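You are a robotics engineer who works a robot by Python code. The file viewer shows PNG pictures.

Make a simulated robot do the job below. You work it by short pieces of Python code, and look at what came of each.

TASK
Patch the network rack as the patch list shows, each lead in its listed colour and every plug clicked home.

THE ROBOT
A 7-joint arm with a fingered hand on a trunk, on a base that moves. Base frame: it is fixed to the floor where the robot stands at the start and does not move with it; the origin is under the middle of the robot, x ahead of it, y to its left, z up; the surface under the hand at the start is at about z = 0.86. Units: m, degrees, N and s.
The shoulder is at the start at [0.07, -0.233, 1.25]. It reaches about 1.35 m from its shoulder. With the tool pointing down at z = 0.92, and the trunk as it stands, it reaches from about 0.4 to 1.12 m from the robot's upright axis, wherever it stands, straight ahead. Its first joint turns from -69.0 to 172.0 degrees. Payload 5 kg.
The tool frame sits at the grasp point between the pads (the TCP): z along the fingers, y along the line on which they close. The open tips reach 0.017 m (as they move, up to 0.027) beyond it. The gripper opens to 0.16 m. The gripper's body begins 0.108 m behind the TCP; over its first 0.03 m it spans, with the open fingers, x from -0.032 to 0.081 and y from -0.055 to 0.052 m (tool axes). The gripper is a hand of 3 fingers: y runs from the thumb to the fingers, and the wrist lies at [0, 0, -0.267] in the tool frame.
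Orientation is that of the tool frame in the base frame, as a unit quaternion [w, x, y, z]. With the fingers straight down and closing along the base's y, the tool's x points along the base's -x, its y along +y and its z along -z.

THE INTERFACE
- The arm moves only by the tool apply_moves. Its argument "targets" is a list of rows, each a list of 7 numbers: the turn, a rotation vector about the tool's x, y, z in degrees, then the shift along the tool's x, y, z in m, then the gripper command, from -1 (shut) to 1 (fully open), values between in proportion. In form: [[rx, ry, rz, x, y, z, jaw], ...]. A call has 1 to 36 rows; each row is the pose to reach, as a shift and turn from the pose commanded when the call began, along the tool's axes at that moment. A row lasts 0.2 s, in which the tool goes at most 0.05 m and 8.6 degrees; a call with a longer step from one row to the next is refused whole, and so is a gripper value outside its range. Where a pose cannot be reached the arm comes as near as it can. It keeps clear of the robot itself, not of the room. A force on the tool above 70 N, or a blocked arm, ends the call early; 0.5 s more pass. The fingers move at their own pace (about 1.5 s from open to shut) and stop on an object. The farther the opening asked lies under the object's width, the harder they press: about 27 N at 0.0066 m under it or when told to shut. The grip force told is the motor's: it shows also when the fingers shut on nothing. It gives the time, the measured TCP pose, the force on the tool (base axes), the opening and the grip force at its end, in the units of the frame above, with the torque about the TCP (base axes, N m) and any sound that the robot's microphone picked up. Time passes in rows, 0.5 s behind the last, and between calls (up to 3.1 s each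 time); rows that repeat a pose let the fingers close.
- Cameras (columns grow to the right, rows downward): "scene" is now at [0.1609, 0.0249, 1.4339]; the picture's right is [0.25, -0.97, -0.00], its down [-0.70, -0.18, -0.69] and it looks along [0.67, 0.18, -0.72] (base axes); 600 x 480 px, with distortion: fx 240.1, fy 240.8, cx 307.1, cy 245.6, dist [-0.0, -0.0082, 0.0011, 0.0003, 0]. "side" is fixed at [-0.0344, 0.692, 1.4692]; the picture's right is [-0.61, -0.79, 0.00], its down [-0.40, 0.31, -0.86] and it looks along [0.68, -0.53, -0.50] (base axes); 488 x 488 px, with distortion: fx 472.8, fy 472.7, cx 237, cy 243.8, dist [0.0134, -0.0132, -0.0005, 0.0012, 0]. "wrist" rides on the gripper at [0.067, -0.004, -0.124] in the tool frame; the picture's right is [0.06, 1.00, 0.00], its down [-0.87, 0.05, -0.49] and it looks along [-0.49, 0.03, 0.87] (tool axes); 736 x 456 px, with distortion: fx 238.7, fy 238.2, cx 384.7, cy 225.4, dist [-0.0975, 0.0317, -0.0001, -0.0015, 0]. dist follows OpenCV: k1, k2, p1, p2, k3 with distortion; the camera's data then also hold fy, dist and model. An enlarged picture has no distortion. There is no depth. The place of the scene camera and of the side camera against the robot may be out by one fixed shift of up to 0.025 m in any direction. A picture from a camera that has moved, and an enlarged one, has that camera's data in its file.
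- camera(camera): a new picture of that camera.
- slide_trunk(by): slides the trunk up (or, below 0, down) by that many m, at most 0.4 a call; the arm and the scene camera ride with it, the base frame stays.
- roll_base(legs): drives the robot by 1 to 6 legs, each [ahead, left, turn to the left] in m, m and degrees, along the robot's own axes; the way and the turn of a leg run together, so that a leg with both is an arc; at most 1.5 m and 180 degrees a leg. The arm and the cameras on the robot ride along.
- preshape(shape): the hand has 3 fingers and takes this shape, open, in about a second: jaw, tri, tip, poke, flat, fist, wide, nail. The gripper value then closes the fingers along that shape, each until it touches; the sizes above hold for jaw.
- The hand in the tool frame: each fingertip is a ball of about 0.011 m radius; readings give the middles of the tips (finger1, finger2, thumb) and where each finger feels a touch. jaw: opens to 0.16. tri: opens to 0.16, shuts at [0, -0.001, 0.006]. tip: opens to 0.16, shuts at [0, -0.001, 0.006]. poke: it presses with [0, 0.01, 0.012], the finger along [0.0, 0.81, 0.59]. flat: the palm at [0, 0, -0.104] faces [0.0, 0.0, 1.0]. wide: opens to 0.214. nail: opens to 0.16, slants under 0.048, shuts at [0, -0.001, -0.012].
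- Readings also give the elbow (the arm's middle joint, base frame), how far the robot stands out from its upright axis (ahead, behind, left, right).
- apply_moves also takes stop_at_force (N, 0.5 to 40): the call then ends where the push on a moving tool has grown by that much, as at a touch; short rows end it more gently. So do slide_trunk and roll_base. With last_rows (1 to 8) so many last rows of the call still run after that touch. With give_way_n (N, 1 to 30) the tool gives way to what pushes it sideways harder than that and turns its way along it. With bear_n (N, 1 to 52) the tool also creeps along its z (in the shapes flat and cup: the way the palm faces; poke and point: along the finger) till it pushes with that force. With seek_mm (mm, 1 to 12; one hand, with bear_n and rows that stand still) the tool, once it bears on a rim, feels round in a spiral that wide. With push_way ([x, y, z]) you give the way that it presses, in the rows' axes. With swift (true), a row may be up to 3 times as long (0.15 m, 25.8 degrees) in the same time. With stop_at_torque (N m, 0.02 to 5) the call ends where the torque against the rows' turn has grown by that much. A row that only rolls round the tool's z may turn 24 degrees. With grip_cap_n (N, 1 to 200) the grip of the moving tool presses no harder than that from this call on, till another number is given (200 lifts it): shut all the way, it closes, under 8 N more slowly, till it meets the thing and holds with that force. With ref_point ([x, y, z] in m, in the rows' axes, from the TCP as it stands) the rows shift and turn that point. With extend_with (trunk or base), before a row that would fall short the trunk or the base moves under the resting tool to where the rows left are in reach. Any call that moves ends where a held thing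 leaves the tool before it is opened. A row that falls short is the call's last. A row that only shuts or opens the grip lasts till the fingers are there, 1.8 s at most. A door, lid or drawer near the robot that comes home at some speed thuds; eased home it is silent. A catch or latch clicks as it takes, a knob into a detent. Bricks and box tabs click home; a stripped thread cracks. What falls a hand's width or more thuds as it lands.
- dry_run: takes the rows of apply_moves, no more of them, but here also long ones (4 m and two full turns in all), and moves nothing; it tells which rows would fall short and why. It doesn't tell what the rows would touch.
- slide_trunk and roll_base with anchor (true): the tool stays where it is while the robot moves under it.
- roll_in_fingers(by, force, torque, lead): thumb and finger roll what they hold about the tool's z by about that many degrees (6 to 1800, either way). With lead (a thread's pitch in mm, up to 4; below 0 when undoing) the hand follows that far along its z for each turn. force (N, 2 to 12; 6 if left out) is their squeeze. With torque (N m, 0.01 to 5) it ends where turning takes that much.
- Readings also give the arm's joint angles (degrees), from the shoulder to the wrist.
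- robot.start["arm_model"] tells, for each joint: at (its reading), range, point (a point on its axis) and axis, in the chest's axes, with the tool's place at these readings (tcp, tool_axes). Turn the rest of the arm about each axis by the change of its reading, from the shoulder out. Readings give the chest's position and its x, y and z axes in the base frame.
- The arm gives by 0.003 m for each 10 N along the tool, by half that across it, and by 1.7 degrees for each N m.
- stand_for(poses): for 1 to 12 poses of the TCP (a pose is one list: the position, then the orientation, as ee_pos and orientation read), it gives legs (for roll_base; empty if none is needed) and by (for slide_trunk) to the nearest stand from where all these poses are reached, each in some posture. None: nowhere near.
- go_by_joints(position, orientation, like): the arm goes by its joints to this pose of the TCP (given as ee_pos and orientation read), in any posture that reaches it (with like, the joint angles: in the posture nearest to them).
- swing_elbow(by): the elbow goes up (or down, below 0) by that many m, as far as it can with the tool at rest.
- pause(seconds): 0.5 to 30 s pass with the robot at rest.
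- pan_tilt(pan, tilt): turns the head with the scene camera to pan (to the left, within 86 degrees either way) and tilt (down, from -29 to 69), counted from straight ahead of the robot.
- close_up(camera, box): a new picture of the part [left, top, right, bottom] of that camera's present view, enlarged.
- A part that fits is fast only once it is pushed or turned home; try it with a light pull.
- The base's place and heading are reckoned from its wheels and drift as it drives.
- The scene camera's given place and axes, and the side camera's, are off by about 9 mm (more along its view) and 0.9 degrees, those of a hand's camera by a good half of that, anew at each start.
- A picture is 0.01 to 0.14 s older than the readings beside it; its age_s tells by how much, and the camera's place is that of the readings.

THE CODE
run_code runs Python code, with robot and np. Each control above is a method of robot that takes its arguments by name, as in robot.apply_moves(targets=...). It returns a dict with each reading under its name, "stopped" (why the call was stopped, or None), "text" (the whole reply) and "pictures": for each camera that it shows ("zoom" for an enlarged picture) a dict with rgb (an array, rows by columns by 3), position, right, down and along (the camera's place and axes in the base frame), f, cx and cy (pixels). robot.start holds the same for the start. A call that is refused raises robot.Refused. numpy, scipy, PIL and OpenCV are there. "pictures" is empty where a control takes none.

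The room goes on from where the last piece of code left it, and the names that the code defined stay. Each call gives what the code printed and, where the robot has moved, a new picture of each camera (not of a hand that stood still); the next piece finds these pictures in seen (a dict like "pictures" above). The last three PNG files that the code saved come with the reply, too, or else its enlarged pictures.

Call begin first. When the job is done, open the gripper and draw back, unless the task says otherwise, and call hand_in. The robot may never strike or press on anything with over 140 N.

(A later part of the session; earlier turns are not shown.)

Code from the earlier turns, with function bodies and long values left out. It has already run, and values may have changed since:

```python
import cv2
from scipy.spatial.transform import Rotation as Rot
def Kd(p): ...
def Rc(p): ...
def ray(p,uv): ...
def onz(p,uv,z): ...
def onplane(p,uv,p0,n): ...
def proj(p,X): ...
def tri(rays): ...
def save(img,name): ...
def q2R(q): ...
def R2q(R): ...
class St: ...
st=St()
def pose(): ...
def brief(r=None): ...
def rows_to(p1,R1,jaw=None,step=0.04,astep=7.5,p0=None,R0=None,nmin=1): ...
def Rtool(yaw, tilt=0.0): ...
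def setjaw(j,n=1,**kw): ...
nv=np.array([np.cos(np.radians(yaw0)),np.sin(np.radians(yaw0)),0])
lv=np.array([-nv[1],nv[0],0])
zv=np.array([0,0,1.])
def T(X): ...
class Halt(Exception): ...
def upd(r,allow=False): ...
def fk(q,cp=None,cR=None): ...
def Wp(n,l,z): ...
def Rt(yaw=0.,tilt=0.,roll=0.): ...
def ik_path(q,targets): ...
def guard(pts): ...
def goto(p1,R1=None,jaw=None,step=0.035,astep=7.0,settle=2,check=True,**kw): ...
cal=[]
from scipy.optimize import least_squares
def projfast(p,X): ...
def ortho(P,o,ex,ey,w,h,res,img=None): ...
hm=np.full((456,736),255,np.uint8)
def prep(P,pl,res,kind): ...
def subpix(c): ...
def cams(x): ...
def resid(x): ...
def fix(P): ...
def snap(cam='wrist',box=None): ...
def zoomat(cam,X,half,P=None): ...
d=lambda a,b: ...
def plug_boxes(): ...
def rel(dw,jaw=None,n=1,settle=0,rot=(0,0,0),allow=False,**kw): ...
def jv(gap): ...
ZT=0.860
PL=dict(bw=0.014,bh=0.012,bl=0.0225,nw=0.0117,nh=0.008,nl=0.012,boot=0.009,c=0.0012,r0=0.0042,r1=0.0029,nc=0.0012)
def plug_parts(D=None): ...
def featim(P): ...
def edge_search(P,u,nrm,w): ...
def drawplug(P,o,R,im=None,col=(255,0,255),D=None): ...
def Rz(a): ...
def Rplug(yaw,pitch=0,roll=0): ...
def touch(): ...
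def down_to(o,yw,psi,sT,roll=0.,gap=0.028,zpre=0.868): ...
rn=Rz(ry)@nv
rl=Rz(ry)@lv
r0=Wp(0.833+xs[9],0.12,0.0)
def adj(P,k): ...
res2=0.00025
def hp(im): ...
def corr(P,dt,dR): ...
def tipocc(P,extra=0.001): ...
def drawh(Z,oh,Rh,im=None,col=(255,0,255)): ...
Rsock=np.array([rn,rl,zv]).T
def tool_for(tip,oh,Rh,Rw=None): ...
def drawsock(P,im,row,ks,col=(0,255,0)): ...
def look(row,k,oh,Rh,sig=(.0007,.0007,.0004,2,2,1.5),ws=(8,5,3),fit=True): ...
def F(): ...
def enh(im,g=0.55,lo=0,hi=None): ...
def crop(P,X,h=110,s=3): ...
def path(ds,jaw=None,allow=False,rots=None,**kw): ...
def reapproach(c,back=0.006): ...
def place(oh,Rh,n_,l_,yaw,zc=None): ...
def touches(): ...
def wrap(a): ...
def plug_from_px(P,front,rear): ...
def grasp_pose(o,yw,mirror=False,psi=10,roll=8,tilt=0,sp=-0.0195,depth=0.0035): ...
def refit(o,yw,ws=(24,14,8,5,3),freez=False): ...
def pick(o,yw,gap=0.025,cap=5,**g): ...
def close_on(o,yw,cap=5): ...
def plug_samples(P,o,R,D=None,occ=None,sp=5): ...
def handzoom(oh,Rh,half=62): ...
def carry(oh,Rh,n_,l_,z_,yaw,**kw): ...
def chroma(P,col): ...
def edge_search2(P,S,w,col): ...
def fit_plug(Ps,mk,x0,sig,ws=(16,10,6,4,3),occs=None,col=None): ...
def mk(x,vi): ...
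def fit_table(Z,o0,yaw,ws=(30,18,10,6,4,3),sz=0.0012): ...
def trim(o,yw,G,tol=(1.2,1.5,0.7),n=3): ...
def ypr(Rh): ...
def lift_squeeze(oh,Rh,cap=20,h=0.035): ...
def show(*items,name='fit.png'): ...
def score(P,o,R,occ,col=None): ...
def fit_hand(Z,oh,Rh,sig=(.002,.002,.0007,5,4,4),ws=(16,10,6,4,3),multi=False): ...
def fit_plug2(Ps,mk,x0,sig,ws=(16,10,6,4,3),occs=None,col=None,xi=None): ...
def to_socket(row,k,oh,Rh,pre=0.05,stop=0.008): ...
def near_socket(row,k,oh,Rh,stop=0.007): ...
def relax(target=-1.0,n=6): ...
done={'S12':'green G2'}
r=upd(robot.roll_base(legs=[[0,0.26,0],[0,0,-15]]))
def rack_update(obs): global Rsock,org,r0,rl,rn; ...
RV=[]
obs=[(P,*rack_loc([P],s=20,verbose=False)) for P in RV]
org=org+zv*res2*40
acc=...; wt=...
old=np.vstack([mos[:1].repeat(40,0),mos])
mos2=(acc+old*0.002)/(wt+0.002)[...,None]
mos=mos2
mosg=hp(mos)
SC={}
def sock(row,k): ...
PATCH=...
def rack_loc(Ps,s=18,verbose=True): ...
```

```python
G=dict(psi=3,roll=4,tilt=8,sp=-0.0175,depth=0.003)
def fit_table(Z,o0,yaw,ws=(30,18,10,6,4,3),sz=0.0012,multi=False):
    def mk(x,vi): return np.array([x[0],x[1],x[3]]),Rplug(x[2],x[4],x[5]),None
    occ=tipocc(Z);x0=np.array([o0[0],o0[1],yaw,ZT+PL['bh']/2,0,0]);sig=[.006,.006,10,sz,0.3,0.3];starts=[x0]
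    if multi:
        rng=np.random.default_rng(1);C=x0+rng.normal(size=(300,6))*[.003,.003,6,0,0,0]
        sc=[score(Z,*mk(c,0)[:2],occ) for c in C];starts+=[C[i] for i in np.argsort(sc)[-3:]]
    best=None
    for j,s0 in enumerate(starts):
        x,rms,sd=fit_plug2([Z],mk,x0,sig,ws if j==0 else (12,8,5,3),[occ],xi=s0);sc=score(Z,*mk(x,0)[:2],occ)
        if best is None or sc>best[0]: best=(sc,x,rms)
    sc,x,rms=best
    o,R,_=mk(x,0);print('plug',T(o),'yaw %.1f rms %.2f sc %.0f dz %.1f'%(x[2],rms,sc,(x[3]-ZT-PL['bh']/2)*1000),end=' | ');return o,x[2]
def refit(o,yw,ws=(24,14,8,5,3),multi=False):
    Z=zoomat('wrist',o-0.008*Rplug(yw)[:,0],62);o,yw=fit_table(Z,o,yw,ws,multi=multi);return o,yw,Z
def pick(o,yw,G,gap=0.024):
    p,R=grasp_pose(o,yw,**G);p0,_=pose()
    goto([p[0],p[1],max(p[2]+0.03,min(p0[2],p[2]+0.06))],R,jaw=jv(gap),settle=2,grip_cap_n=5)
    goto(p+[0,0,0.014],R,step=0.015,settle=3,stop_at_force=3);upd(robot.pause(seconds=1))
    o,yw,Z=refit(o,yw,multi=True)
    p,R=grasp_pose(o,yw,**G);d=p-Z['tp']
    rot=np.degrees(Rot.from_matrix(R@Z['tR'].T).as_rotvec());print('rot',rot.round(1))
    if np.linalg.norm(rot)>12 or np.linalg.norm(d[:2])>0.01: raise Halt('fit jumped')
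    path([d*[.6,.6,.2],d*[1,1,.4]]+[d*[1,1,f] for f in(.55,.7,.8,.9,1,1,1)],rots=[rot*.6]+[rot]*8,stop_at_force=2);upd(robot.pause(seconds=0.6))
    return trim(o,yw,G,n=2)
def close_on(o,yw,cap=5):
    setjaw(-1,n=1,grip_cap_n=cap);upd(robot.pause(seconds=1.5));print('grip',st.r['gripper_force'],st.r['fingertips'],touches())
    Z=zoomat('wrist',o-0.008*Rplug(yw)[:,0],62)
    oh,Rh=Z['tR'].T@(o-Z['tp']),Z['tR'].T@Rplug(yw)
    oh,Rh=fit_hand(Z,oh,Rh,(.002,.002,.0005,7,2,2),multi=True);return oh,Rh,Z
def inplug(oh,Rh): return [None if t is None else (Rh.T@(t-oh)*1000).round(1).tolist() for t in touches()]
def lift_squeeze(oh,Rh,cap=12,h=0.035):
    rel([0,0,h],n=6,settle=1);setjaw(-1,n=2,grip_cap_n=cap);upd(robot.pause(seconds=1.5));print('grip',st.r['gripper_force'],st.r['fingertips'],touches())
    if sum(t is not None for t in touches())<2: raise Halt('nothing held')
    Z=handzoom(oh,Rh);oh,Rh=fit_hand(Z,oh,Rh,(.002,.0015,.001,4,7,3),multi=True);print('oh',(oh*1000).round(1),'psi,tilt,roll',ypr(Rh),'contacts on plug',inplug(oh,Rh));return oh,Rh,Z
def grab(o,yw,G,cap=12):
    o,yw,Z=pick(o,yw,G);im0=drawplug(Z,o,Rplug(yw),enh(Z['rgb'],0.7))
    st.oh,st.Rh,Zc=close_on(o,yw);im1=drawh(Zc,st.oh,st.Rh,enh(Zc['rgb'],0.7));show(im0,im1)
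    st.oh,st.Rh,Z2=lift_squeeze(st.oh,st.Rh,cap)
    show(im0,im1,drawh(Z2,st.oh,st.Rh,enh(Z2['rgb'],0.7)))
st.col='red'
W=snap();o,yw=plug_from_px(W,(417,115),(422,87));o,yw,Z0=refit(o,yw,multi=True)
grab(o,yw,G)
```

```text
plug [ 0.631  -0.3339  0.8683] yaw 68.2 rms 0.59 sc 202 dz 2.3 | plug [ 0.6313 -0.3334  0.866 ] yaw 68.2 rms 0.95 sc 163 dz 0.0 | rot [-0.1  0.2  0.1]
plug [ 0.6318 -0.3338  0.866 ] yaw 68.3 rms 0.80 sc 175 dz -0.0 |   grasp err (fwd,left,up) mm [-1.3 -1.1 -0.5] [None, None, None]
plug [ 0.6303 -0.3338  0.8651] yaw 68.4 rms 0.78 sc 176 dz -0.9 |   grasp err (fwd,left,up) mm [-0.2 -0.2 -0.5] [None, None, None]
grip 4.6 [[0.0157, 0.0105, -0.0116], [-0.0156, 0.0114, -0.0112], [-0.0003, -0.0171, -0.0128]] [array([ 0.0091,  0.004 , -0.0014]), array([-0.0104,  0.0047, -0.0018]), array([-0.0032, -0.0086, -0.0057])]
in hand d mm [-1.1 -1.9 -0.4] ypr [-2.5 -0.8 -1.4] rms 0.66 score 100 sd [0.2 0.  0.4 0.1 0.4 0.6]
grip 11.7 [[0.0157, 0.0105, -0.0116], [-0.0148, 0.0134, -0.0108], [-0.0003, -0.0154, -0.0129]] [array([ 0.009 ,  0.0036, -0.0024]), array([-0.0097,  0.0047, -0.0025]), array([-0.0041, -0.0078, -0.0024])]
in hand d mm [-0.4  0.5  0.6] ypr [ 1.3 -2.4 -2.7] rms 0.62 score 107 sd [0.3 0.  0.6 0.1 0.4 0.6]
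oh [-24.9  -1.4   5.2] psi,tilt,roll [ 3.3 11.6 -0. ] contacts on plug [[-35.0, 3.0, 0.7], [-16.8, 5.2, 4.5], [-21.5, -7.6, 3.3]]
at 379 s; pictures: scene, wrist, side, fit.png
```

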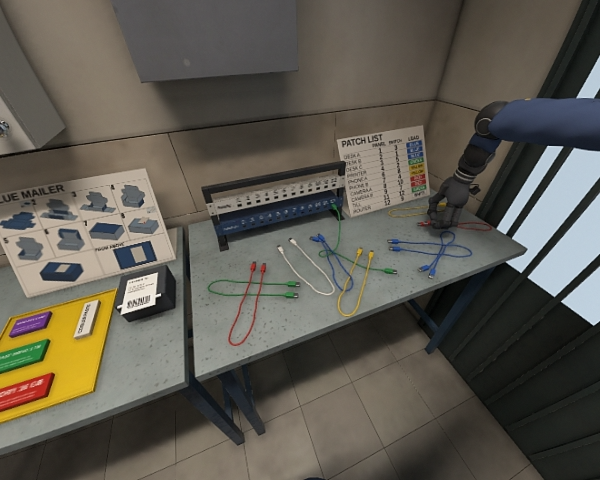

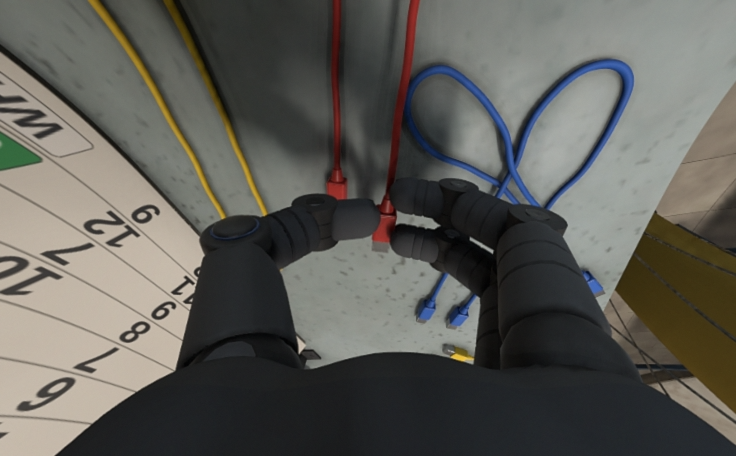

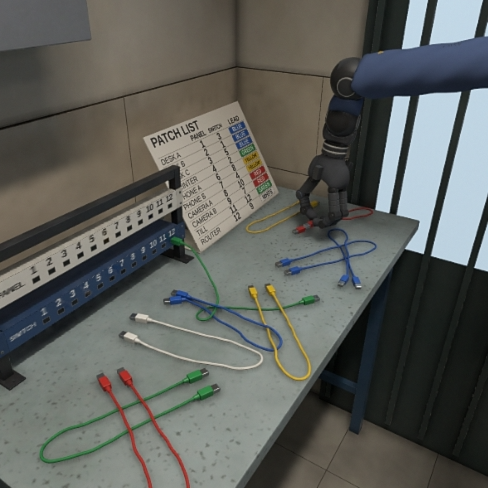

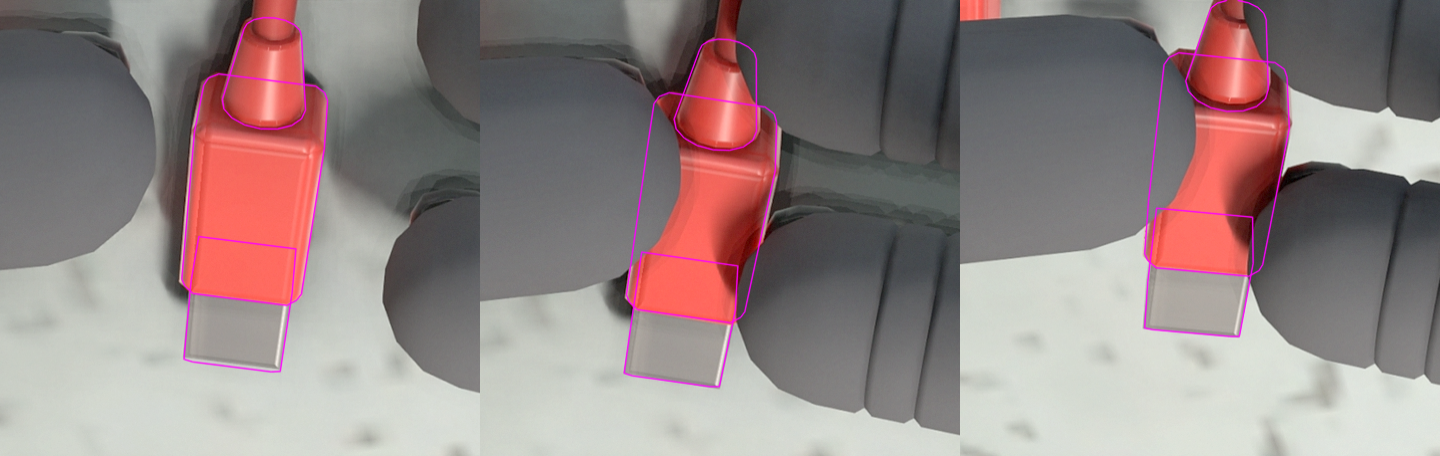

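```python
def held():
    if sum(t is not None for t in touches())<2: raise Halt('nothing held')
def align(row,k,up=0.0003):
    p1,R1=tool_for(sock(row,k)-rn*0.05+zv*0.012,st.oh,st.Rh);goto(p1,R1,step=0.02,settle=1);upd(robot.pause(seconds=0.6));held()
    Z=handzoom(st.oh,st.Rh);st.oh,st.Rh=fit_hand(Z,st.oh,st.Rh,(.001,.001,.0005,3,4,2),(12,8,5,3,3),multi=True);print('oh',(st.oh*1000).round(1),'psi,tilt,roll',ypr(st.Rh),st.r['gripper_force'],inplug(st.oh,st.Rh))
    st.im0=drawh(Z,st.oh,st.Rh,enh(Z['rgb'],0.7))
    p1,R1=tool_for(sock(row,k)-rn*0.02+zv*0.002,st.oh,st.Rh);goto(p1,R1,step=0.012,settle=0)
    p1,R1=tool_for(sock(row,k)-rn*0.008,st.oh,st.Rh);goto(p1,R1,step=0.006,settle=3,stop_at_force=3);upd(robot.pause(seconds=0.6))
    st.oh,st.Rh,e,a,im=look(row,k,st.oh,st.Rh,sig=(.0004,.0004,.0003,1,1,0.7),ws=(5,3,3));st.im1=enh(im[:,:736],0.7)
    for d in(-0.0035,-0.0015,-0.001):
        rel(Rsock@((np.array([d,0,up])-e)*[1,.85,.85]),n=3,settle=3,stop_at_force=3);upd(robot.pause(seconds=0.5))
        _,_,e,a,im=look(row,k,st.oh,st.Rh,fit=False)
        if d>-0.003 and abs(e[1])<0.0005 and abs(e[2]-up)<0.0006: break
        if e[0]>0: break
    st.im2=enh(im[:,:736],0.7);show(st.im0,st.im1,st.im2);return e
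def push(row,k,e,fmax=27):
    p0=pose()[0];log=[];snapped=False;f=np.zeros(3)
    for i in range(30):
        r=rel(Rsock@[0.0013,np.clip(f[1]*0.00008,-.0003,.0003),np.clip(f[2]*0.0001,-.0003,.0003)],n=2,settle=2);f=F();d=(e[0]+rn@(pose()[0]-p0))*1000
        log.append('%.1f:%s'%(d,f.tolist()))
        if 'snap' in r['text']: snapped=True;break
        if f[0]<-fmax or (f[0]<-5 and d<5.5) or d>22: break
        if sum(t is not None for t in touches())<2: break
    print(' '.join(log));print('snapped',snapped,inplug(st.oh,st.Rh),st.r['gripper_force']);return snapped
def finish(row,k):
    for i in range(4):
        if F()[0]<-13: break
        rel(Rsock@[0.0012,0,0],n=2,settle=2)
    relax(0);pa=pose()[0];relax(4,3);print('pull moved',(Rsock.T@(pose()[0]-pa)*1000).round(1));relax(0,2)
    setjaw(jv(0.022),n=2);upd(robot.pause(seconds=0.8));print(touches(),F())
    path([Rsock@[-0.002*i,0,0.004*i] for i in(1,2,3,5,8,11,11)]);upd(robot.pause(seconds=0.5))
    Z=zoomat('wrist',sock(row,k)-rn*0.015,80);return enh(Z['rgb'],0.7)
carry(st.oh,st.Rh,0.66,-0.22,0.95,55,step=0.02,settle=0)
carry(st.oh,st.Rh,0.72,-0.06,0.96,20,step=0.02,settle=0);held()
e=align('S',10)
if push('S',10,e):
    show(st.im1,st.im2,finish('S',10));done['S10']='red R2'
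```

```text
in hand d mm [ 0.5 -0.  -0.1] ypr [ 0.9  1.  -0.8] rms 0.51 score 102 sd [0.2 0.  0.4 0.1 0.3 0.6]
oh [-24.5  -1.2   4.8] psi,tilt,roll [ 2.2 10.6 -0.8] 11.8 [[-35.6, 1.0, 0.7], [-16.1, 4.9, 4.5], [-21.3, -7.4, 3.3]]
rack n=5 dt [-0.4  1.   0.2] rms 0.04 | in hand d mm [ 0.1 -0.3 -0. ] ypr [ 0.1 -0.4  0.7] rms 0.57 score 79 sd [0.2 0.1 0.3 0.2 0.3 0.5]
tip-socket (in,left,up) mm [-8.73  0.23 -1.49] ypr [-0.1 -0.4  0.7]
rack n=3 dt [-1.4 -0.1 -0.1] rms 0.03 | tip-socket (in,left,up) mm [-3.1   0.96 -0.41] ypr [-0.1 -0.3  0.8]
rack n=3 dt [-1.2  2.  -0.3] rms 0.02 | tip-socket (in,left,up) mm [-1.97 -0.27  0.28] ypr [-0.  -0.4  0.8]
-0.9:[-0.1, -0.4, -0.4] 0.9:[0.1, -0.8, -0.2] 1.4:[-0.0, -0.2, -0.2] 2.6:[-1.0, -0.1, -0.4] 4.0:[-1.8, 0.1, -0.9] 4.7:[-3.5, 0.2, 0.2] 6.4:[-3.6, -1.4, -0.1] 7.3:[-3.7, -0.4, -0.5] 7.8:[-4.8, -1.0, -1.0] 8.8:[-6.6, -0.7, -0.1] 10.5:[-6.7, -1.2, -0.2] 13.8:[-3.7, -1.0, 0.2] 14.7:[-3.4, -1.4, 0.2] 15.4:[-3.7, -0.9, 0.3] 16.7:[-6.7, -0.3, -0.3] 17.0:[-8.4, 0.4, 0.8] 15.8:[-12.7, -0.2, -0.5] 15.9:[-16.3, 0.2, 0.3] 16.0:[-23.8, -0.7, 1.1] 16.0:[-24.9, -0.7, 1.6] 16.1:[-29.1, -1.1, 2.9]
snapped False [None, [-8.5, 9.7, 6.8], [-19.0, -6.2, 3.2]] 11.8
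at 412 s; pictures: scene, wrist, side, fit.png
```

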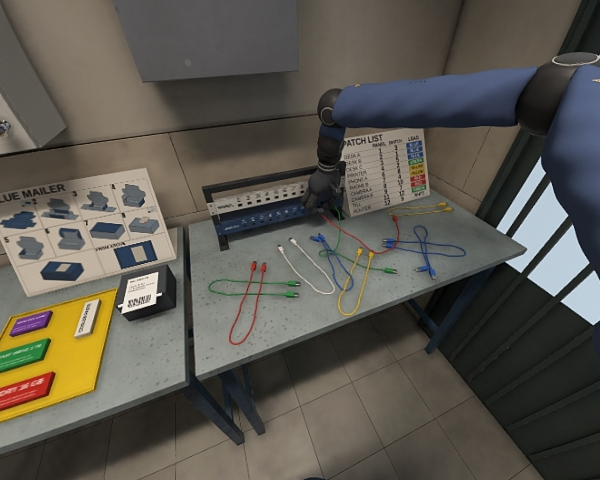

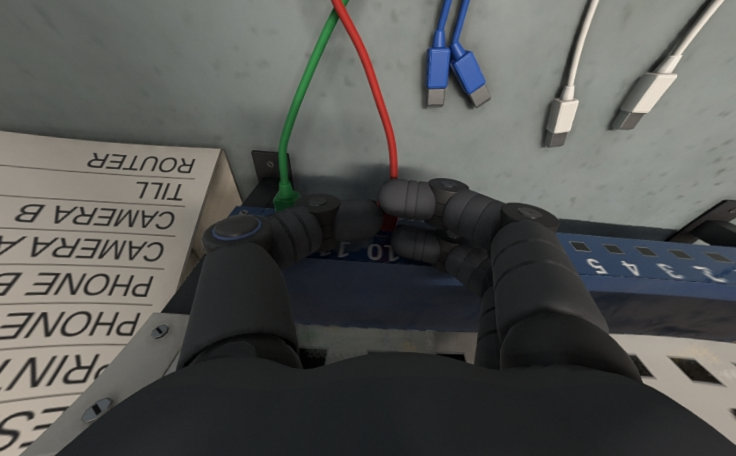

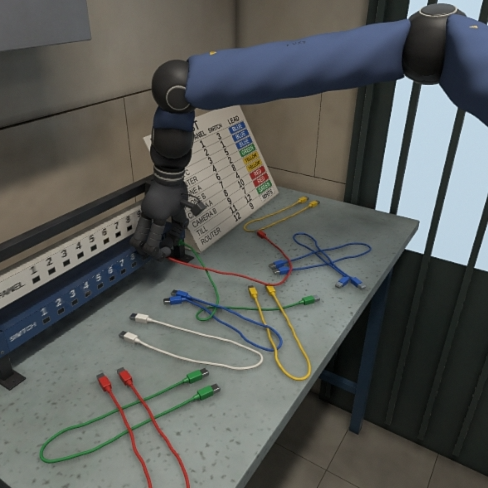

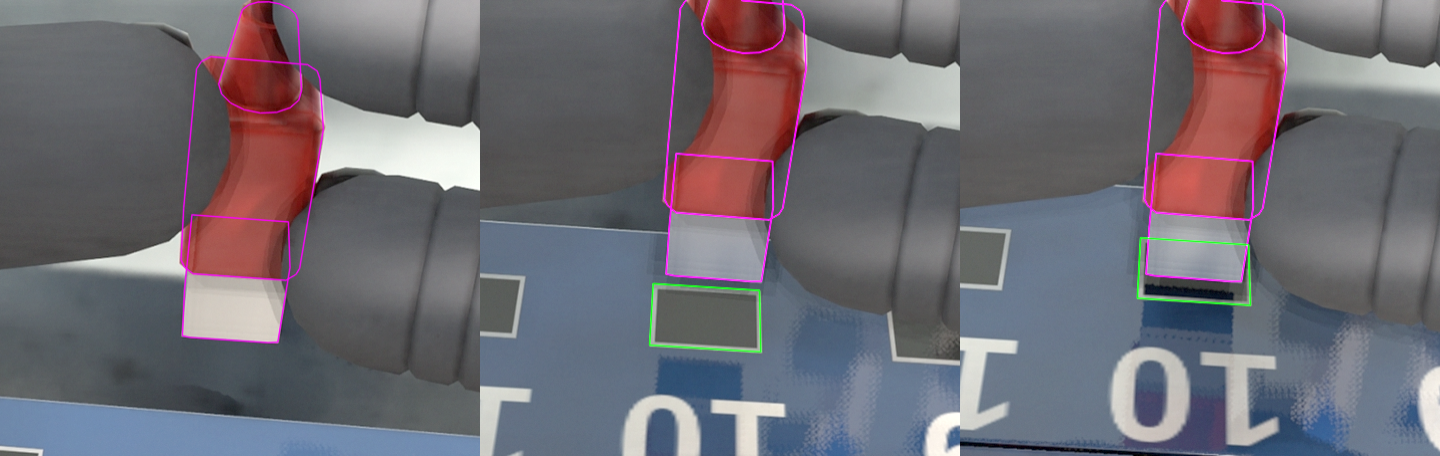

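```python
relax(0)
Z=zoomat('wrist',sock('S',10)-rn*0.012,62);print(st.r['fingertips'],touches())
def plug_in_socket(row,k,d0=0.009):
    W=snap();Z=zoomat('wrist',sock(row,k)-rn*0.015,62,W);Zw=zoomat('wrist',sock(row,k)+zv*0.008,150,W);dt,dR=rack_loc([Zw]);Zc=corr(Z,dt,dR)
    def mk(x,vi):
        R=Rsock@Rot.from_euler('ZYX',[x[3],-x[4],x[5]],degrees=True).as_matrix();return sock(row,k)+Rsock@[0,x[1],x[2]]+R[:,0]*(x[0]-PL['nl']),R,None
    occ=tipocc(Zc,0.0003);cs=[np.array([d,0,0,0,0,0]) for d in np.arange(0.002,0.0145,0.0005)];sc=[score(Zc,*mk(c,0)[:2],occ) for c in cs];xi=cs[int(np.argmax(sc))]
    x,rms,sd=fit_plug2([Zc],mk,xi,[.003,.0003,.0002,1,1,.5],(6,4,3),[occ]);o,R,_=mk(x,0)
    print('depth %.1f'%(x[0]*1000),x[1:3]*1000,x[3:].round(1),'rms %.2f'%rms)
    return Zc['tR'].T@(o-Zc['tp']),Zc['tR'].T@R,x[0],drawsock(Zc,drawplug(Zc,o,R,enh(Z['rgb'],0.7)),row,[k])
oh_,Rh_,dep,im=plug_in_socket('S',10);print(oh_*1000,ypr(Rh_),inplug(oh_,Rh_))
show(enh(Z['rgb'],0.7),im)
```

```text
force [-1.4 -1.3  0.8]
[[0.0144, 0.0033, -0.0151], [-0.0146, 0.0133, -0.0107], [0.0008, -0.0149, -0.0133]] [None, array([-0.0146,  0.0088, -0.0044]), array([-0.0064, -0.0078, -0.0023])]
rack n=1 dt [-1.4  1.5 -1.4] rms 0.02 | depth 13.0 [ 0.0492 -0.0173] [ 0.  -1.8 -0. ] rms 0.41
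[-20.5407  -1.4614   4.3171] [ 2.2 12.5 -1. ] [None, [-8.1, 9.8, 7.4], [-15.0, -7.0, 3.3]]
at 414 s; pictures: scene, wrist, side, fit.png
```

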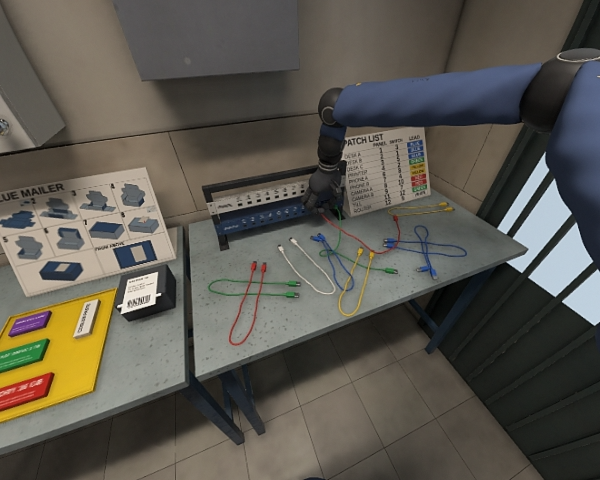

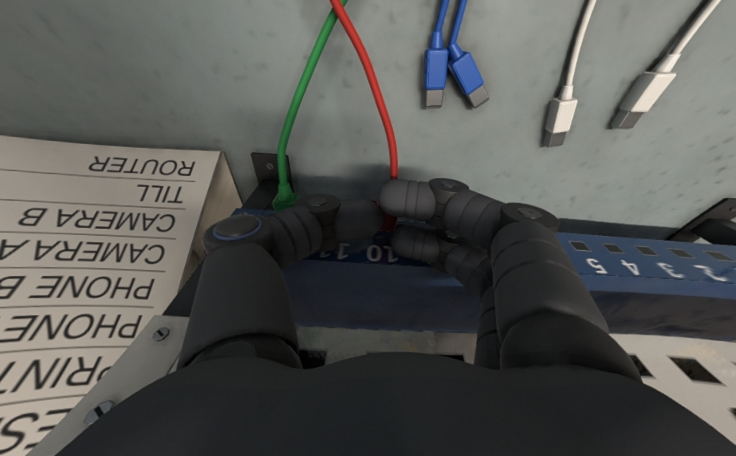

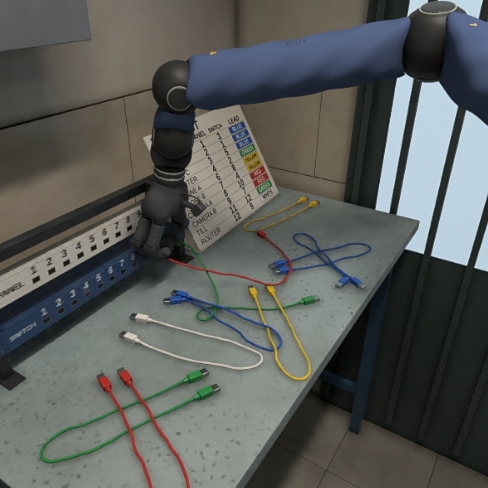

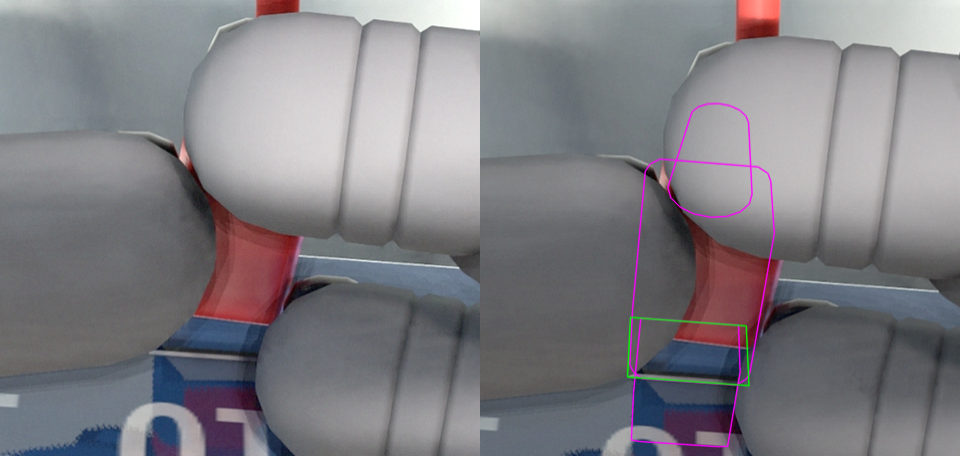

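```python
def thumb_push(row,k,dep=0.008,up=0.009,lat=0.0,tilt=12,fmax=30,release=True):
    if release:
        setjaw(jv(0.022),n=2);upd(robot.pause(seconds=0.8))
        path([Rsock@[-0.003*i,0,0.002*i] for i in(1,2,3,4,5,5)])
    tb=np.array([0,-0.0228,-0.0132]);R=Rsock@np.array([[1,0,0],[0,1,0],[0,0,1.]])@Rtool(0,tilt)
    X=sock(row,k)+Rsock@[-(PL['nl']-dep)-PL['bl']-0.011-0.005,lat,up]
    goto(X+zv*0.01-R@tb,R,step=0.012,settle=3,stop_at_force=3);upd(robot.pause(seconds=0.5))
    W=snap();Zw=zoomat('wrist',sock(row,k)+zv*0.008,150,W);dt,dR=rack_loc([Zw]);Zc=corr(Zw,dt,dR)
    tb=np.array(st.r['fingertips'][2])*[0,.5,.5]+tb*[0,.5,.5];d=X-(Zc['tp']+Zc['tR']@tb);print('thumb corr',(Rsock.T@d*1000).round(1))
    rel(d,n=5,settle=3,stop_at_force=3);upd(robot.pause(seconds=0.5))
    Z=zoomat('wrist',sock(row,k)-rn*0.02,80);Zc=corr(Z,*rack_loc([zoomat('wrist',sock(row,k)+zv*0.008,150)]))
    e=Rsock.T@(Zc['tp']+Zc['tR']@tb-sock(row,k));print('thumb at',(e*1000).round(1),F(),touches());st.im3=enh(Z['rgb'],0.7)
    if abs(e[2]-up)>0.0012 or abs(e[1]-lat)>0.002: rel(Rsock@[0,lat-e[1],up-e[2]],n=2,settle=2,stop_at_force=3)
    p0=pose()[0];log=[];snapped=False
    for i in range(24):
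        r=rel(Rsock@[0.0014,0,0],n=2,settle=2);f=F();d=(e[0]+rn@(pose()[0]-p0))*1000
        log.append('%.1f:%s'%(d,f.tolist()))
        if 'snap' in r['text']: snapped=True
        if f[0]<-fmax or (snapped and f[0]<-13) or d>-27: break
    print(' '.join(log));print('snapped',snapped,touches())
    path([Rsock@[-0.003*i,0,0] for i in(1,2,3,4)]+[Rsock@[-0.012-0.001*i,0,0.004*i] for i in(1,2,4,7,10,10)]);upd(robot.pause(seconds=0.5))
    return snapped
def check(row,k):
    c=sock(row,k);goto(c+Rsock@[-0.05,0,0.045],Rsock@Rtool(0,10),jaw=jv(0.04),step=0.015,settle=3);upd(robot.pause(seconds=0.6))
    oh_,Rh_,dep,im=plug_in_socket(row,k);return im
ok=thumb_push('S',10)
show(st.im3,check('S',10))
```

```text
rack n=5 dt [-0.7  1.4 -0.2] rms 0.05 | thumb corr [  0.1   0.1 -10.5]
rack n=5 dt [-0.7 -0.1  0.1] rms 0.02 | thumb at [-45.5   1.6   9.2] [ 0.1 -0.2  0.4] [None, None, array([-0.0057, -0.0238, -0.0015])]
  >> heard: snap
-42.5:[-0.5, -0.1, 1.3] -41.5:[-1.6, 0.0, 2.1] -41.1:[-1.5, 0.1, 3.1] -38.8:[-1.8, 0.9, 3.2] -38.5:[-2.0, 0.3, 3.7] -37.7:[-3.8, 1.6, 2.2] -37.9:[-9.0, 0.6, 2.3] -37.7:[-12.4, 0.8, 2.5] -36.9:[-19.8, 1.7, 4.0] -36.6:[-24.0, 2.6, 4.2] -36.7:[-26.0, 2.8, 5.5] -36.4:[-28.4, 2.5, 6.1] -31.9:[-26.0, 2.9, 7.6]
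snapped True [None, None, array([-0.0062, -0.0194, -0.0002])]
rack n=7 dt [-0.4 -0.5  0.2] rms 0.07 | depth 12.5 [-0.2119  0.0567] [ 0.9  0.3 -0.1] rms 0.63
at 441 s; pictures: scene, wrist, side, fit.png
```

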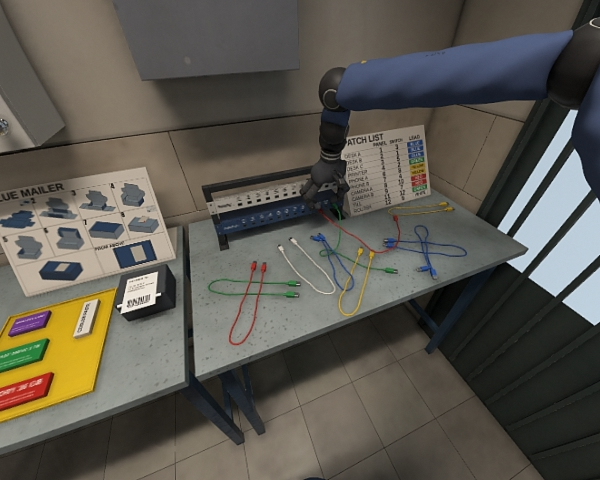

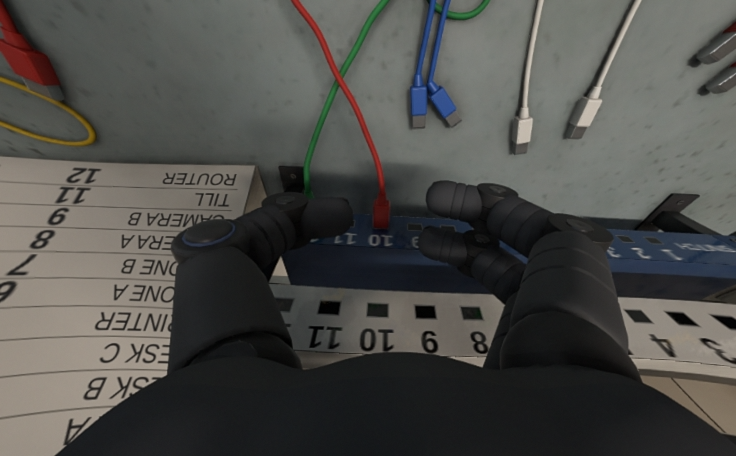

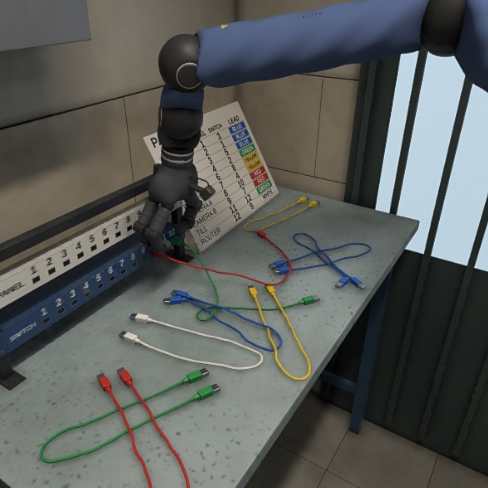

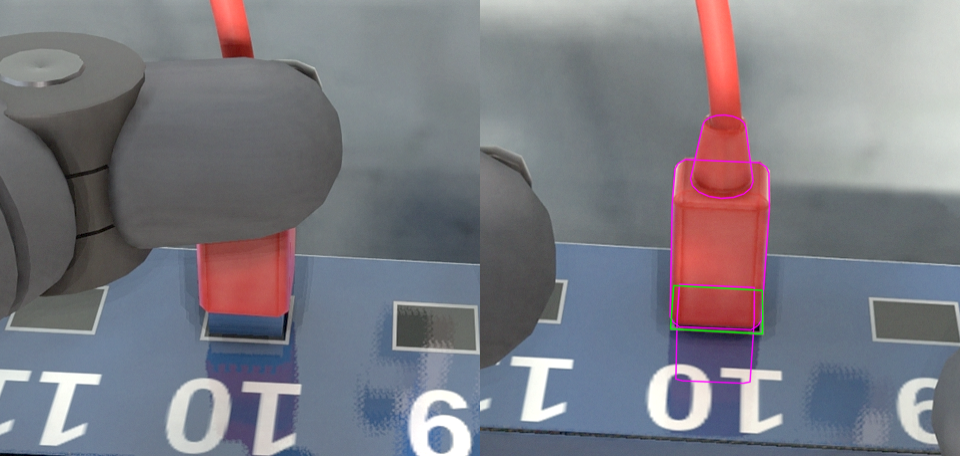

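```python
done['S10']='red R2'
def overview(ls=(-0.2,0.05,0.28),n_=0.70,z_=1.08,l0=0.50,l1=-0.62,n0=0.86,n1=0.39,res=0.0007,name='top.png'):
    w=int((l0-l1)/res);h=int((n0-n1)/res);acc=np.zeros((h,w,3));wt=np.zeros((h,w));st.ov=[]
    for l_ in ls:
        goto(Wp(n_,l_,z_),Rt(0,-6),jaw=1,settle=3);upd(robot.pause(seconds=0.8))
        Wd=snap();Ps=[snap('wrist',[200,0,570,229]),snap('wrist',[240,130,520,303]),Wd];st.ov.append(Ps)
        pl=(Wp(n0,l0,ZT+0.003),-lv,-nv,w,h,res);m0=ortho(Wd,*pl,img=hm)>250
        ll=l0-np.arange(w)*res;near=np.exp(-((ll-l_)/0.07)**2)+1e-4*np.exp(-abs(ll-l_)/0.05)
        for P,k in zip(Ps,(1,1,0.002)):
            m=m0&(ortho(P,*pl,img=np.full(P['rgb'].shape[:2],255,np.uint8))>250);ww=m*(near[None,:]**2)*k
            acc+=ortho(P,*pl)*ww[...,None];wt+=ww
    im=enh(acc/np.maximum(wt,1e-30)[...,None],0.8)
    for l_ in np.arange(-0.6,0.51,0.1):
        u=int((l0-l_)/res)
        if 0<=u<w: cv2.line(im,(u,0),(u,10),(255,0,255),1);cv2.putText(im,'%.1f'%l_,(u-12,24),0,0.45,(255,0,255),1)
    for n2 in np.arange(0.4,0.86,0.1):
        v=int((n0-n2)/res);cv2.line(im,(0,v),(10,v),(255,0,255),1);cv2.putText(im,'%.1f'%n2,(12,v+4),0,0.45,(255,0,255),1)
    st.ovmap=(n0,l0,res);save(im,name)
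def ovp(u,v): n0,l0,res=st.ovmap;return Wp(n0-v*res,l0-u*res,ZT+0.006)
goto(Wp(0.72,0.0,1.04),Rt(0,0),settle=0)
overview()
```

```text
at 453 s; pictures: scene, wrist, side, top.png
```

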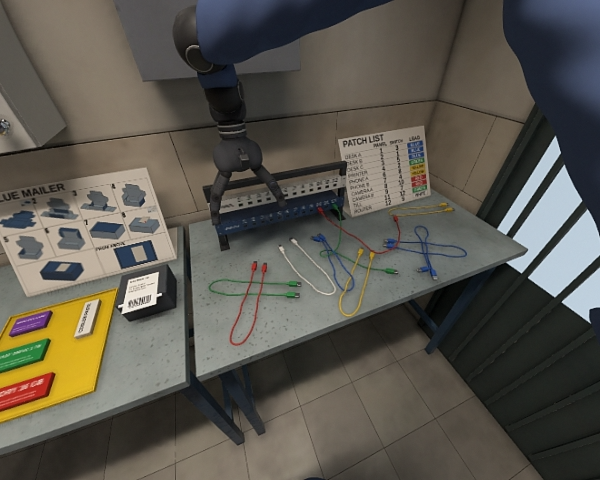

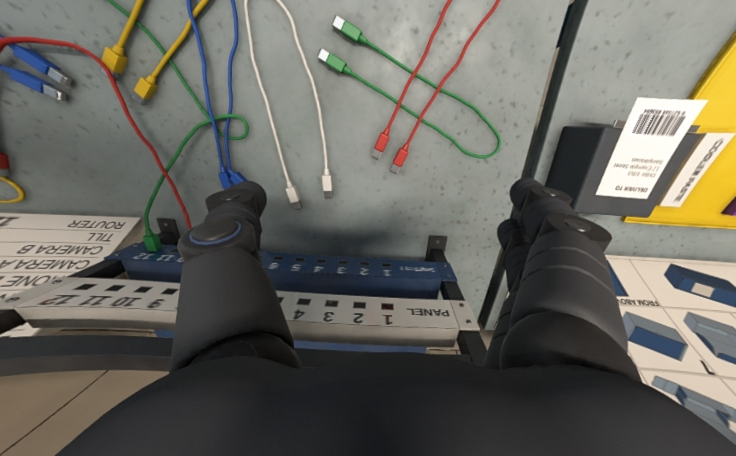

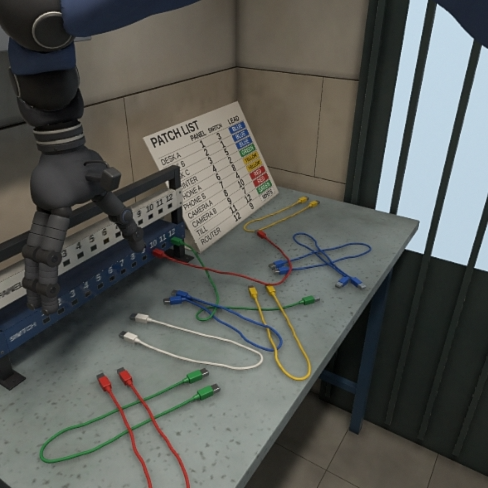

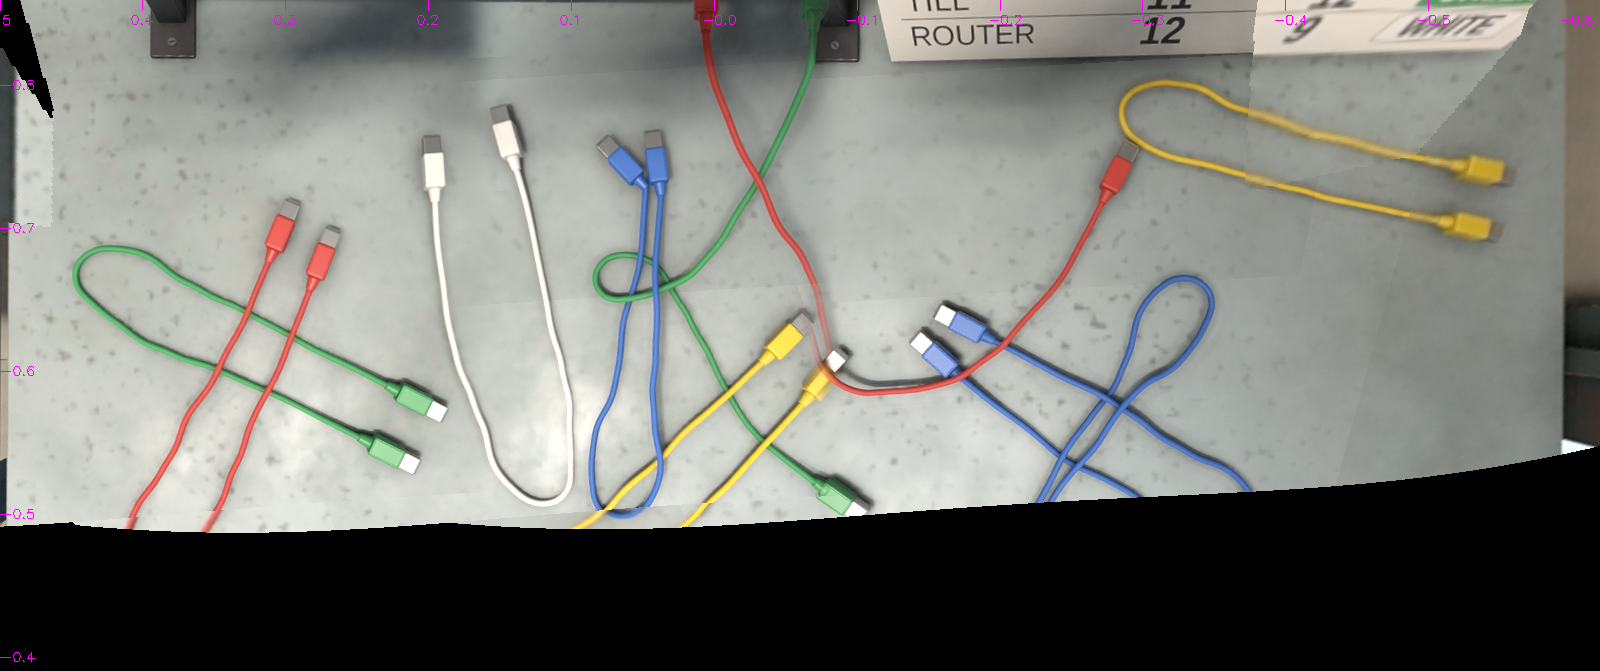

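```python
goto(Wp(0.58,0.16,0.98),Rt(0,0),settle=1)
r=upd(robot.preshape(shape='poke'));print(r['fingertips'],r['finger_gap'])
p,R=pose();z1=zoomat('side',p+[0,0,0.04],70);z2=zoomat('scene',p+[0,0,0.04],60)
show(enh(z1['rgb'],0.7),enh(z2['rgb'],0.7))
```

```text
[[0.0152, 0.0247, -0.0184], [-0.0147, 0.0256, -0.0183], [-0.0003, 0.0296, -0.0159]] 0.0
at 457 s; pictures: scene, wrist, side, fit.png
```

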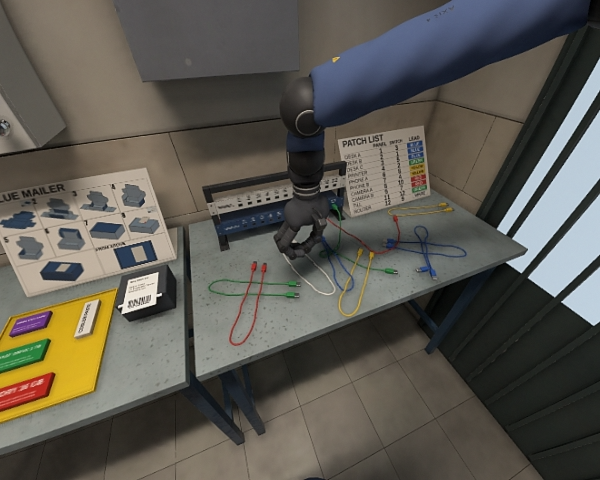

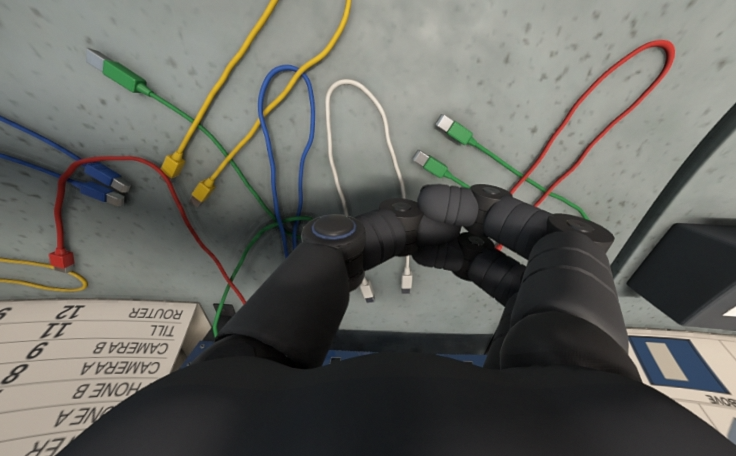

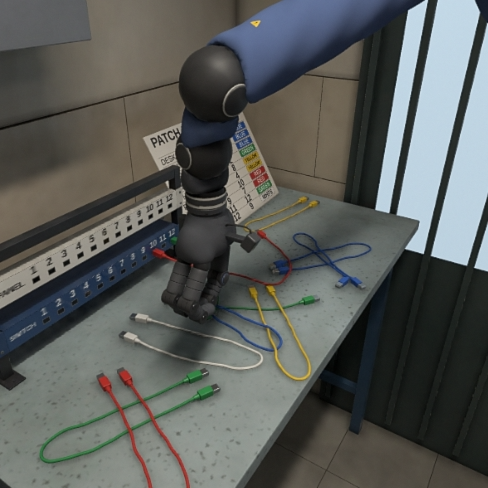

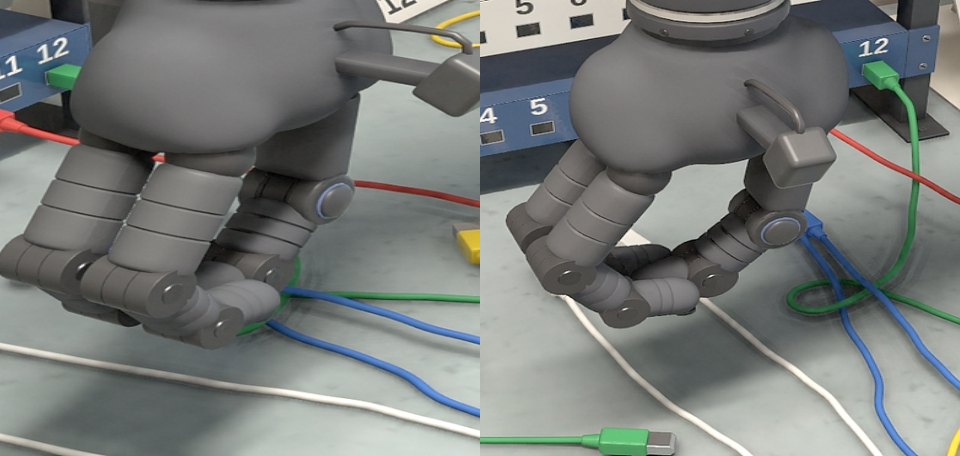

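```python
upd(robot.preshape(shape='jaw'));st.jaw=1;upd(robot.pause(seconds=1));setjaw(1,grip_cap_n=30);print(st.r['fingertips'])
def peg_pose(n_,l_,h,yaw,roll=-18):
    R=Rt(yaw,0,roll);tb=np.array([0,-0.0923,0.0058]);return Wp(n_,l_,ZT+0.0115+h)-R@tb,R
def peg_down(n_,l_,yaw,roll=-18):
    p,R=peg_pose(n_,l_,0.05,yaw,roll);p0,_=pose()
    if p0[2]>p[2]+0.02: goto([p[0],p[1],p0[2]],R,jaw=1,settle=0)
    goto(p,R,jaw=1,settle=1);goto(peg_pose(n_,l_,0.008,yaw,roll)[0],R,step=0.015,settle=3,stop_at_force=2)
    r=rel([0,0,-0.012],n=12,stop_at_force=1.5);t=touches();p,R=pose();print('peg at',T(p+R@np.array(st.r['fingertips'][2])),t,None if t[2] is None else T(p+R@t[2]))
def peg_drag(pts,step=0.006,lift=0.05,f=8):
    p,R=pose();cur=T(p+R@np.array(st.r['fingertips'][2]))[:2];s0=cur.copy();ds=[]
    for q in pts:
        q=np.array(q);n=int(np.ceil(np.linalg.norm(q-cur)/step))
        ds+=[Wp(*(cur+(q-cur)*i/n-s0),0) for i in range(1,n+1)];cur=q
    off=np.zeros(3)
    while ds:
        c=ds[:36];ds=ds[36:];r=path([d-off for d in c],stop_at_force=f);off=c[-1]
        if r.get('stopped'): break
    print('drag end',F(),touches())
    if lift: rel([0,0,lift],n=5,settle=1)
peg_down(0.535,0.127,0)
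peg_drag([(0.47,0.14),(0.418,0.165)],lift=0)
z=zoomat('side',pose()[0],90)
```

```text
[[0.0152, 0.0898, 0.0056], [-0.0155, 0.0895, 0.0063], [0.0002, -0.092, 0.0051]]
STOPPED: stopped in row 9: the force on the tool changed by as much as was asked; the commanded pose now lies on the row's line, as far along as the tool got
peg at [0.5344 0.1277 0.8713] [None, None, array([-0.0013, -0.1024,  0.0135])] [0.5358 0.1204 0.8601]
drag end [0.1 1.2 1.4] [None, None, None]
at 472 s; pictures: scene, wrist, side, 651_zoom.png
```

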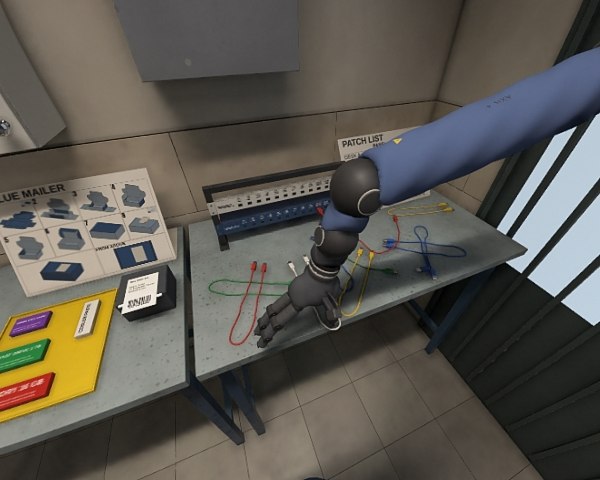

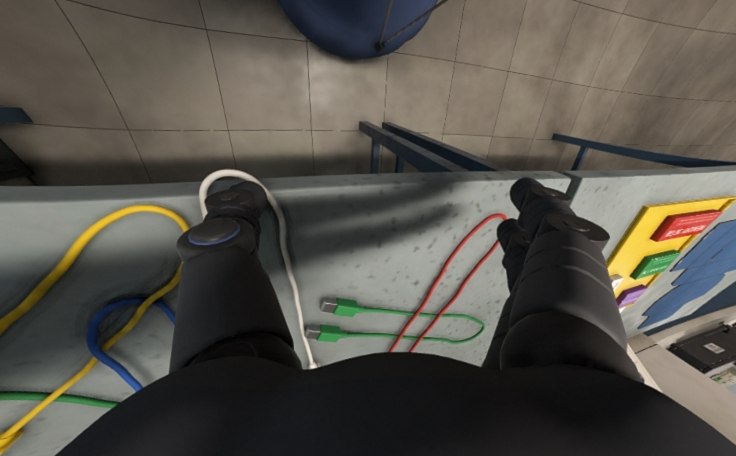

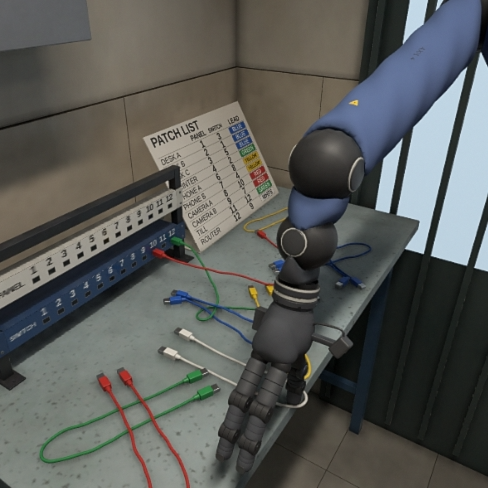

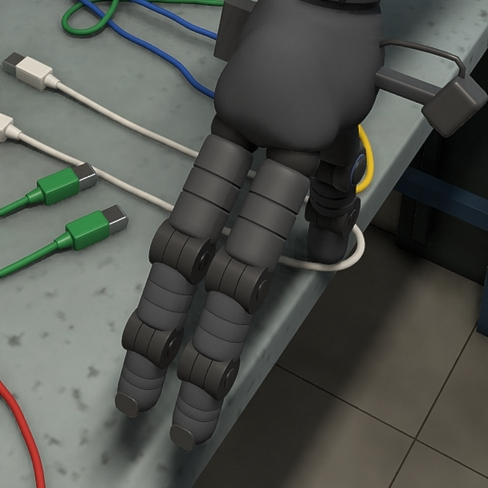

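```python
rel([0,0,0.07],n=6,settle=0)
goto(Wp(0.66,0.15,0.99),Rt(0,5,-18),settle=0)
peg_down(0.779,0.061,0)
peg_drag([(0.757,0.063),(0.738,0.082),(0.728,0.10)])
goto(Wp(0.70,0.09,0.96),Rt(10,0,0),jaw=jv(0.10),settle=3)
```

```text
STOPPED: stopped in row 11: the force on the tool changed by as much as was asked; the commanded pose now lies on the row's line, as far along as the tool got
peg at [0.7802 0.0617 0.8709] [None, None, array([-0.0016, -0.1032,  0.0143])] [0.782  0.054  0.8586]
drag end [-0.4  0.4  0.9] [None, None, array([ 0.0006, -0.1025,  0.0136])]
at 490 s; pictures: scene, wrist, side
```

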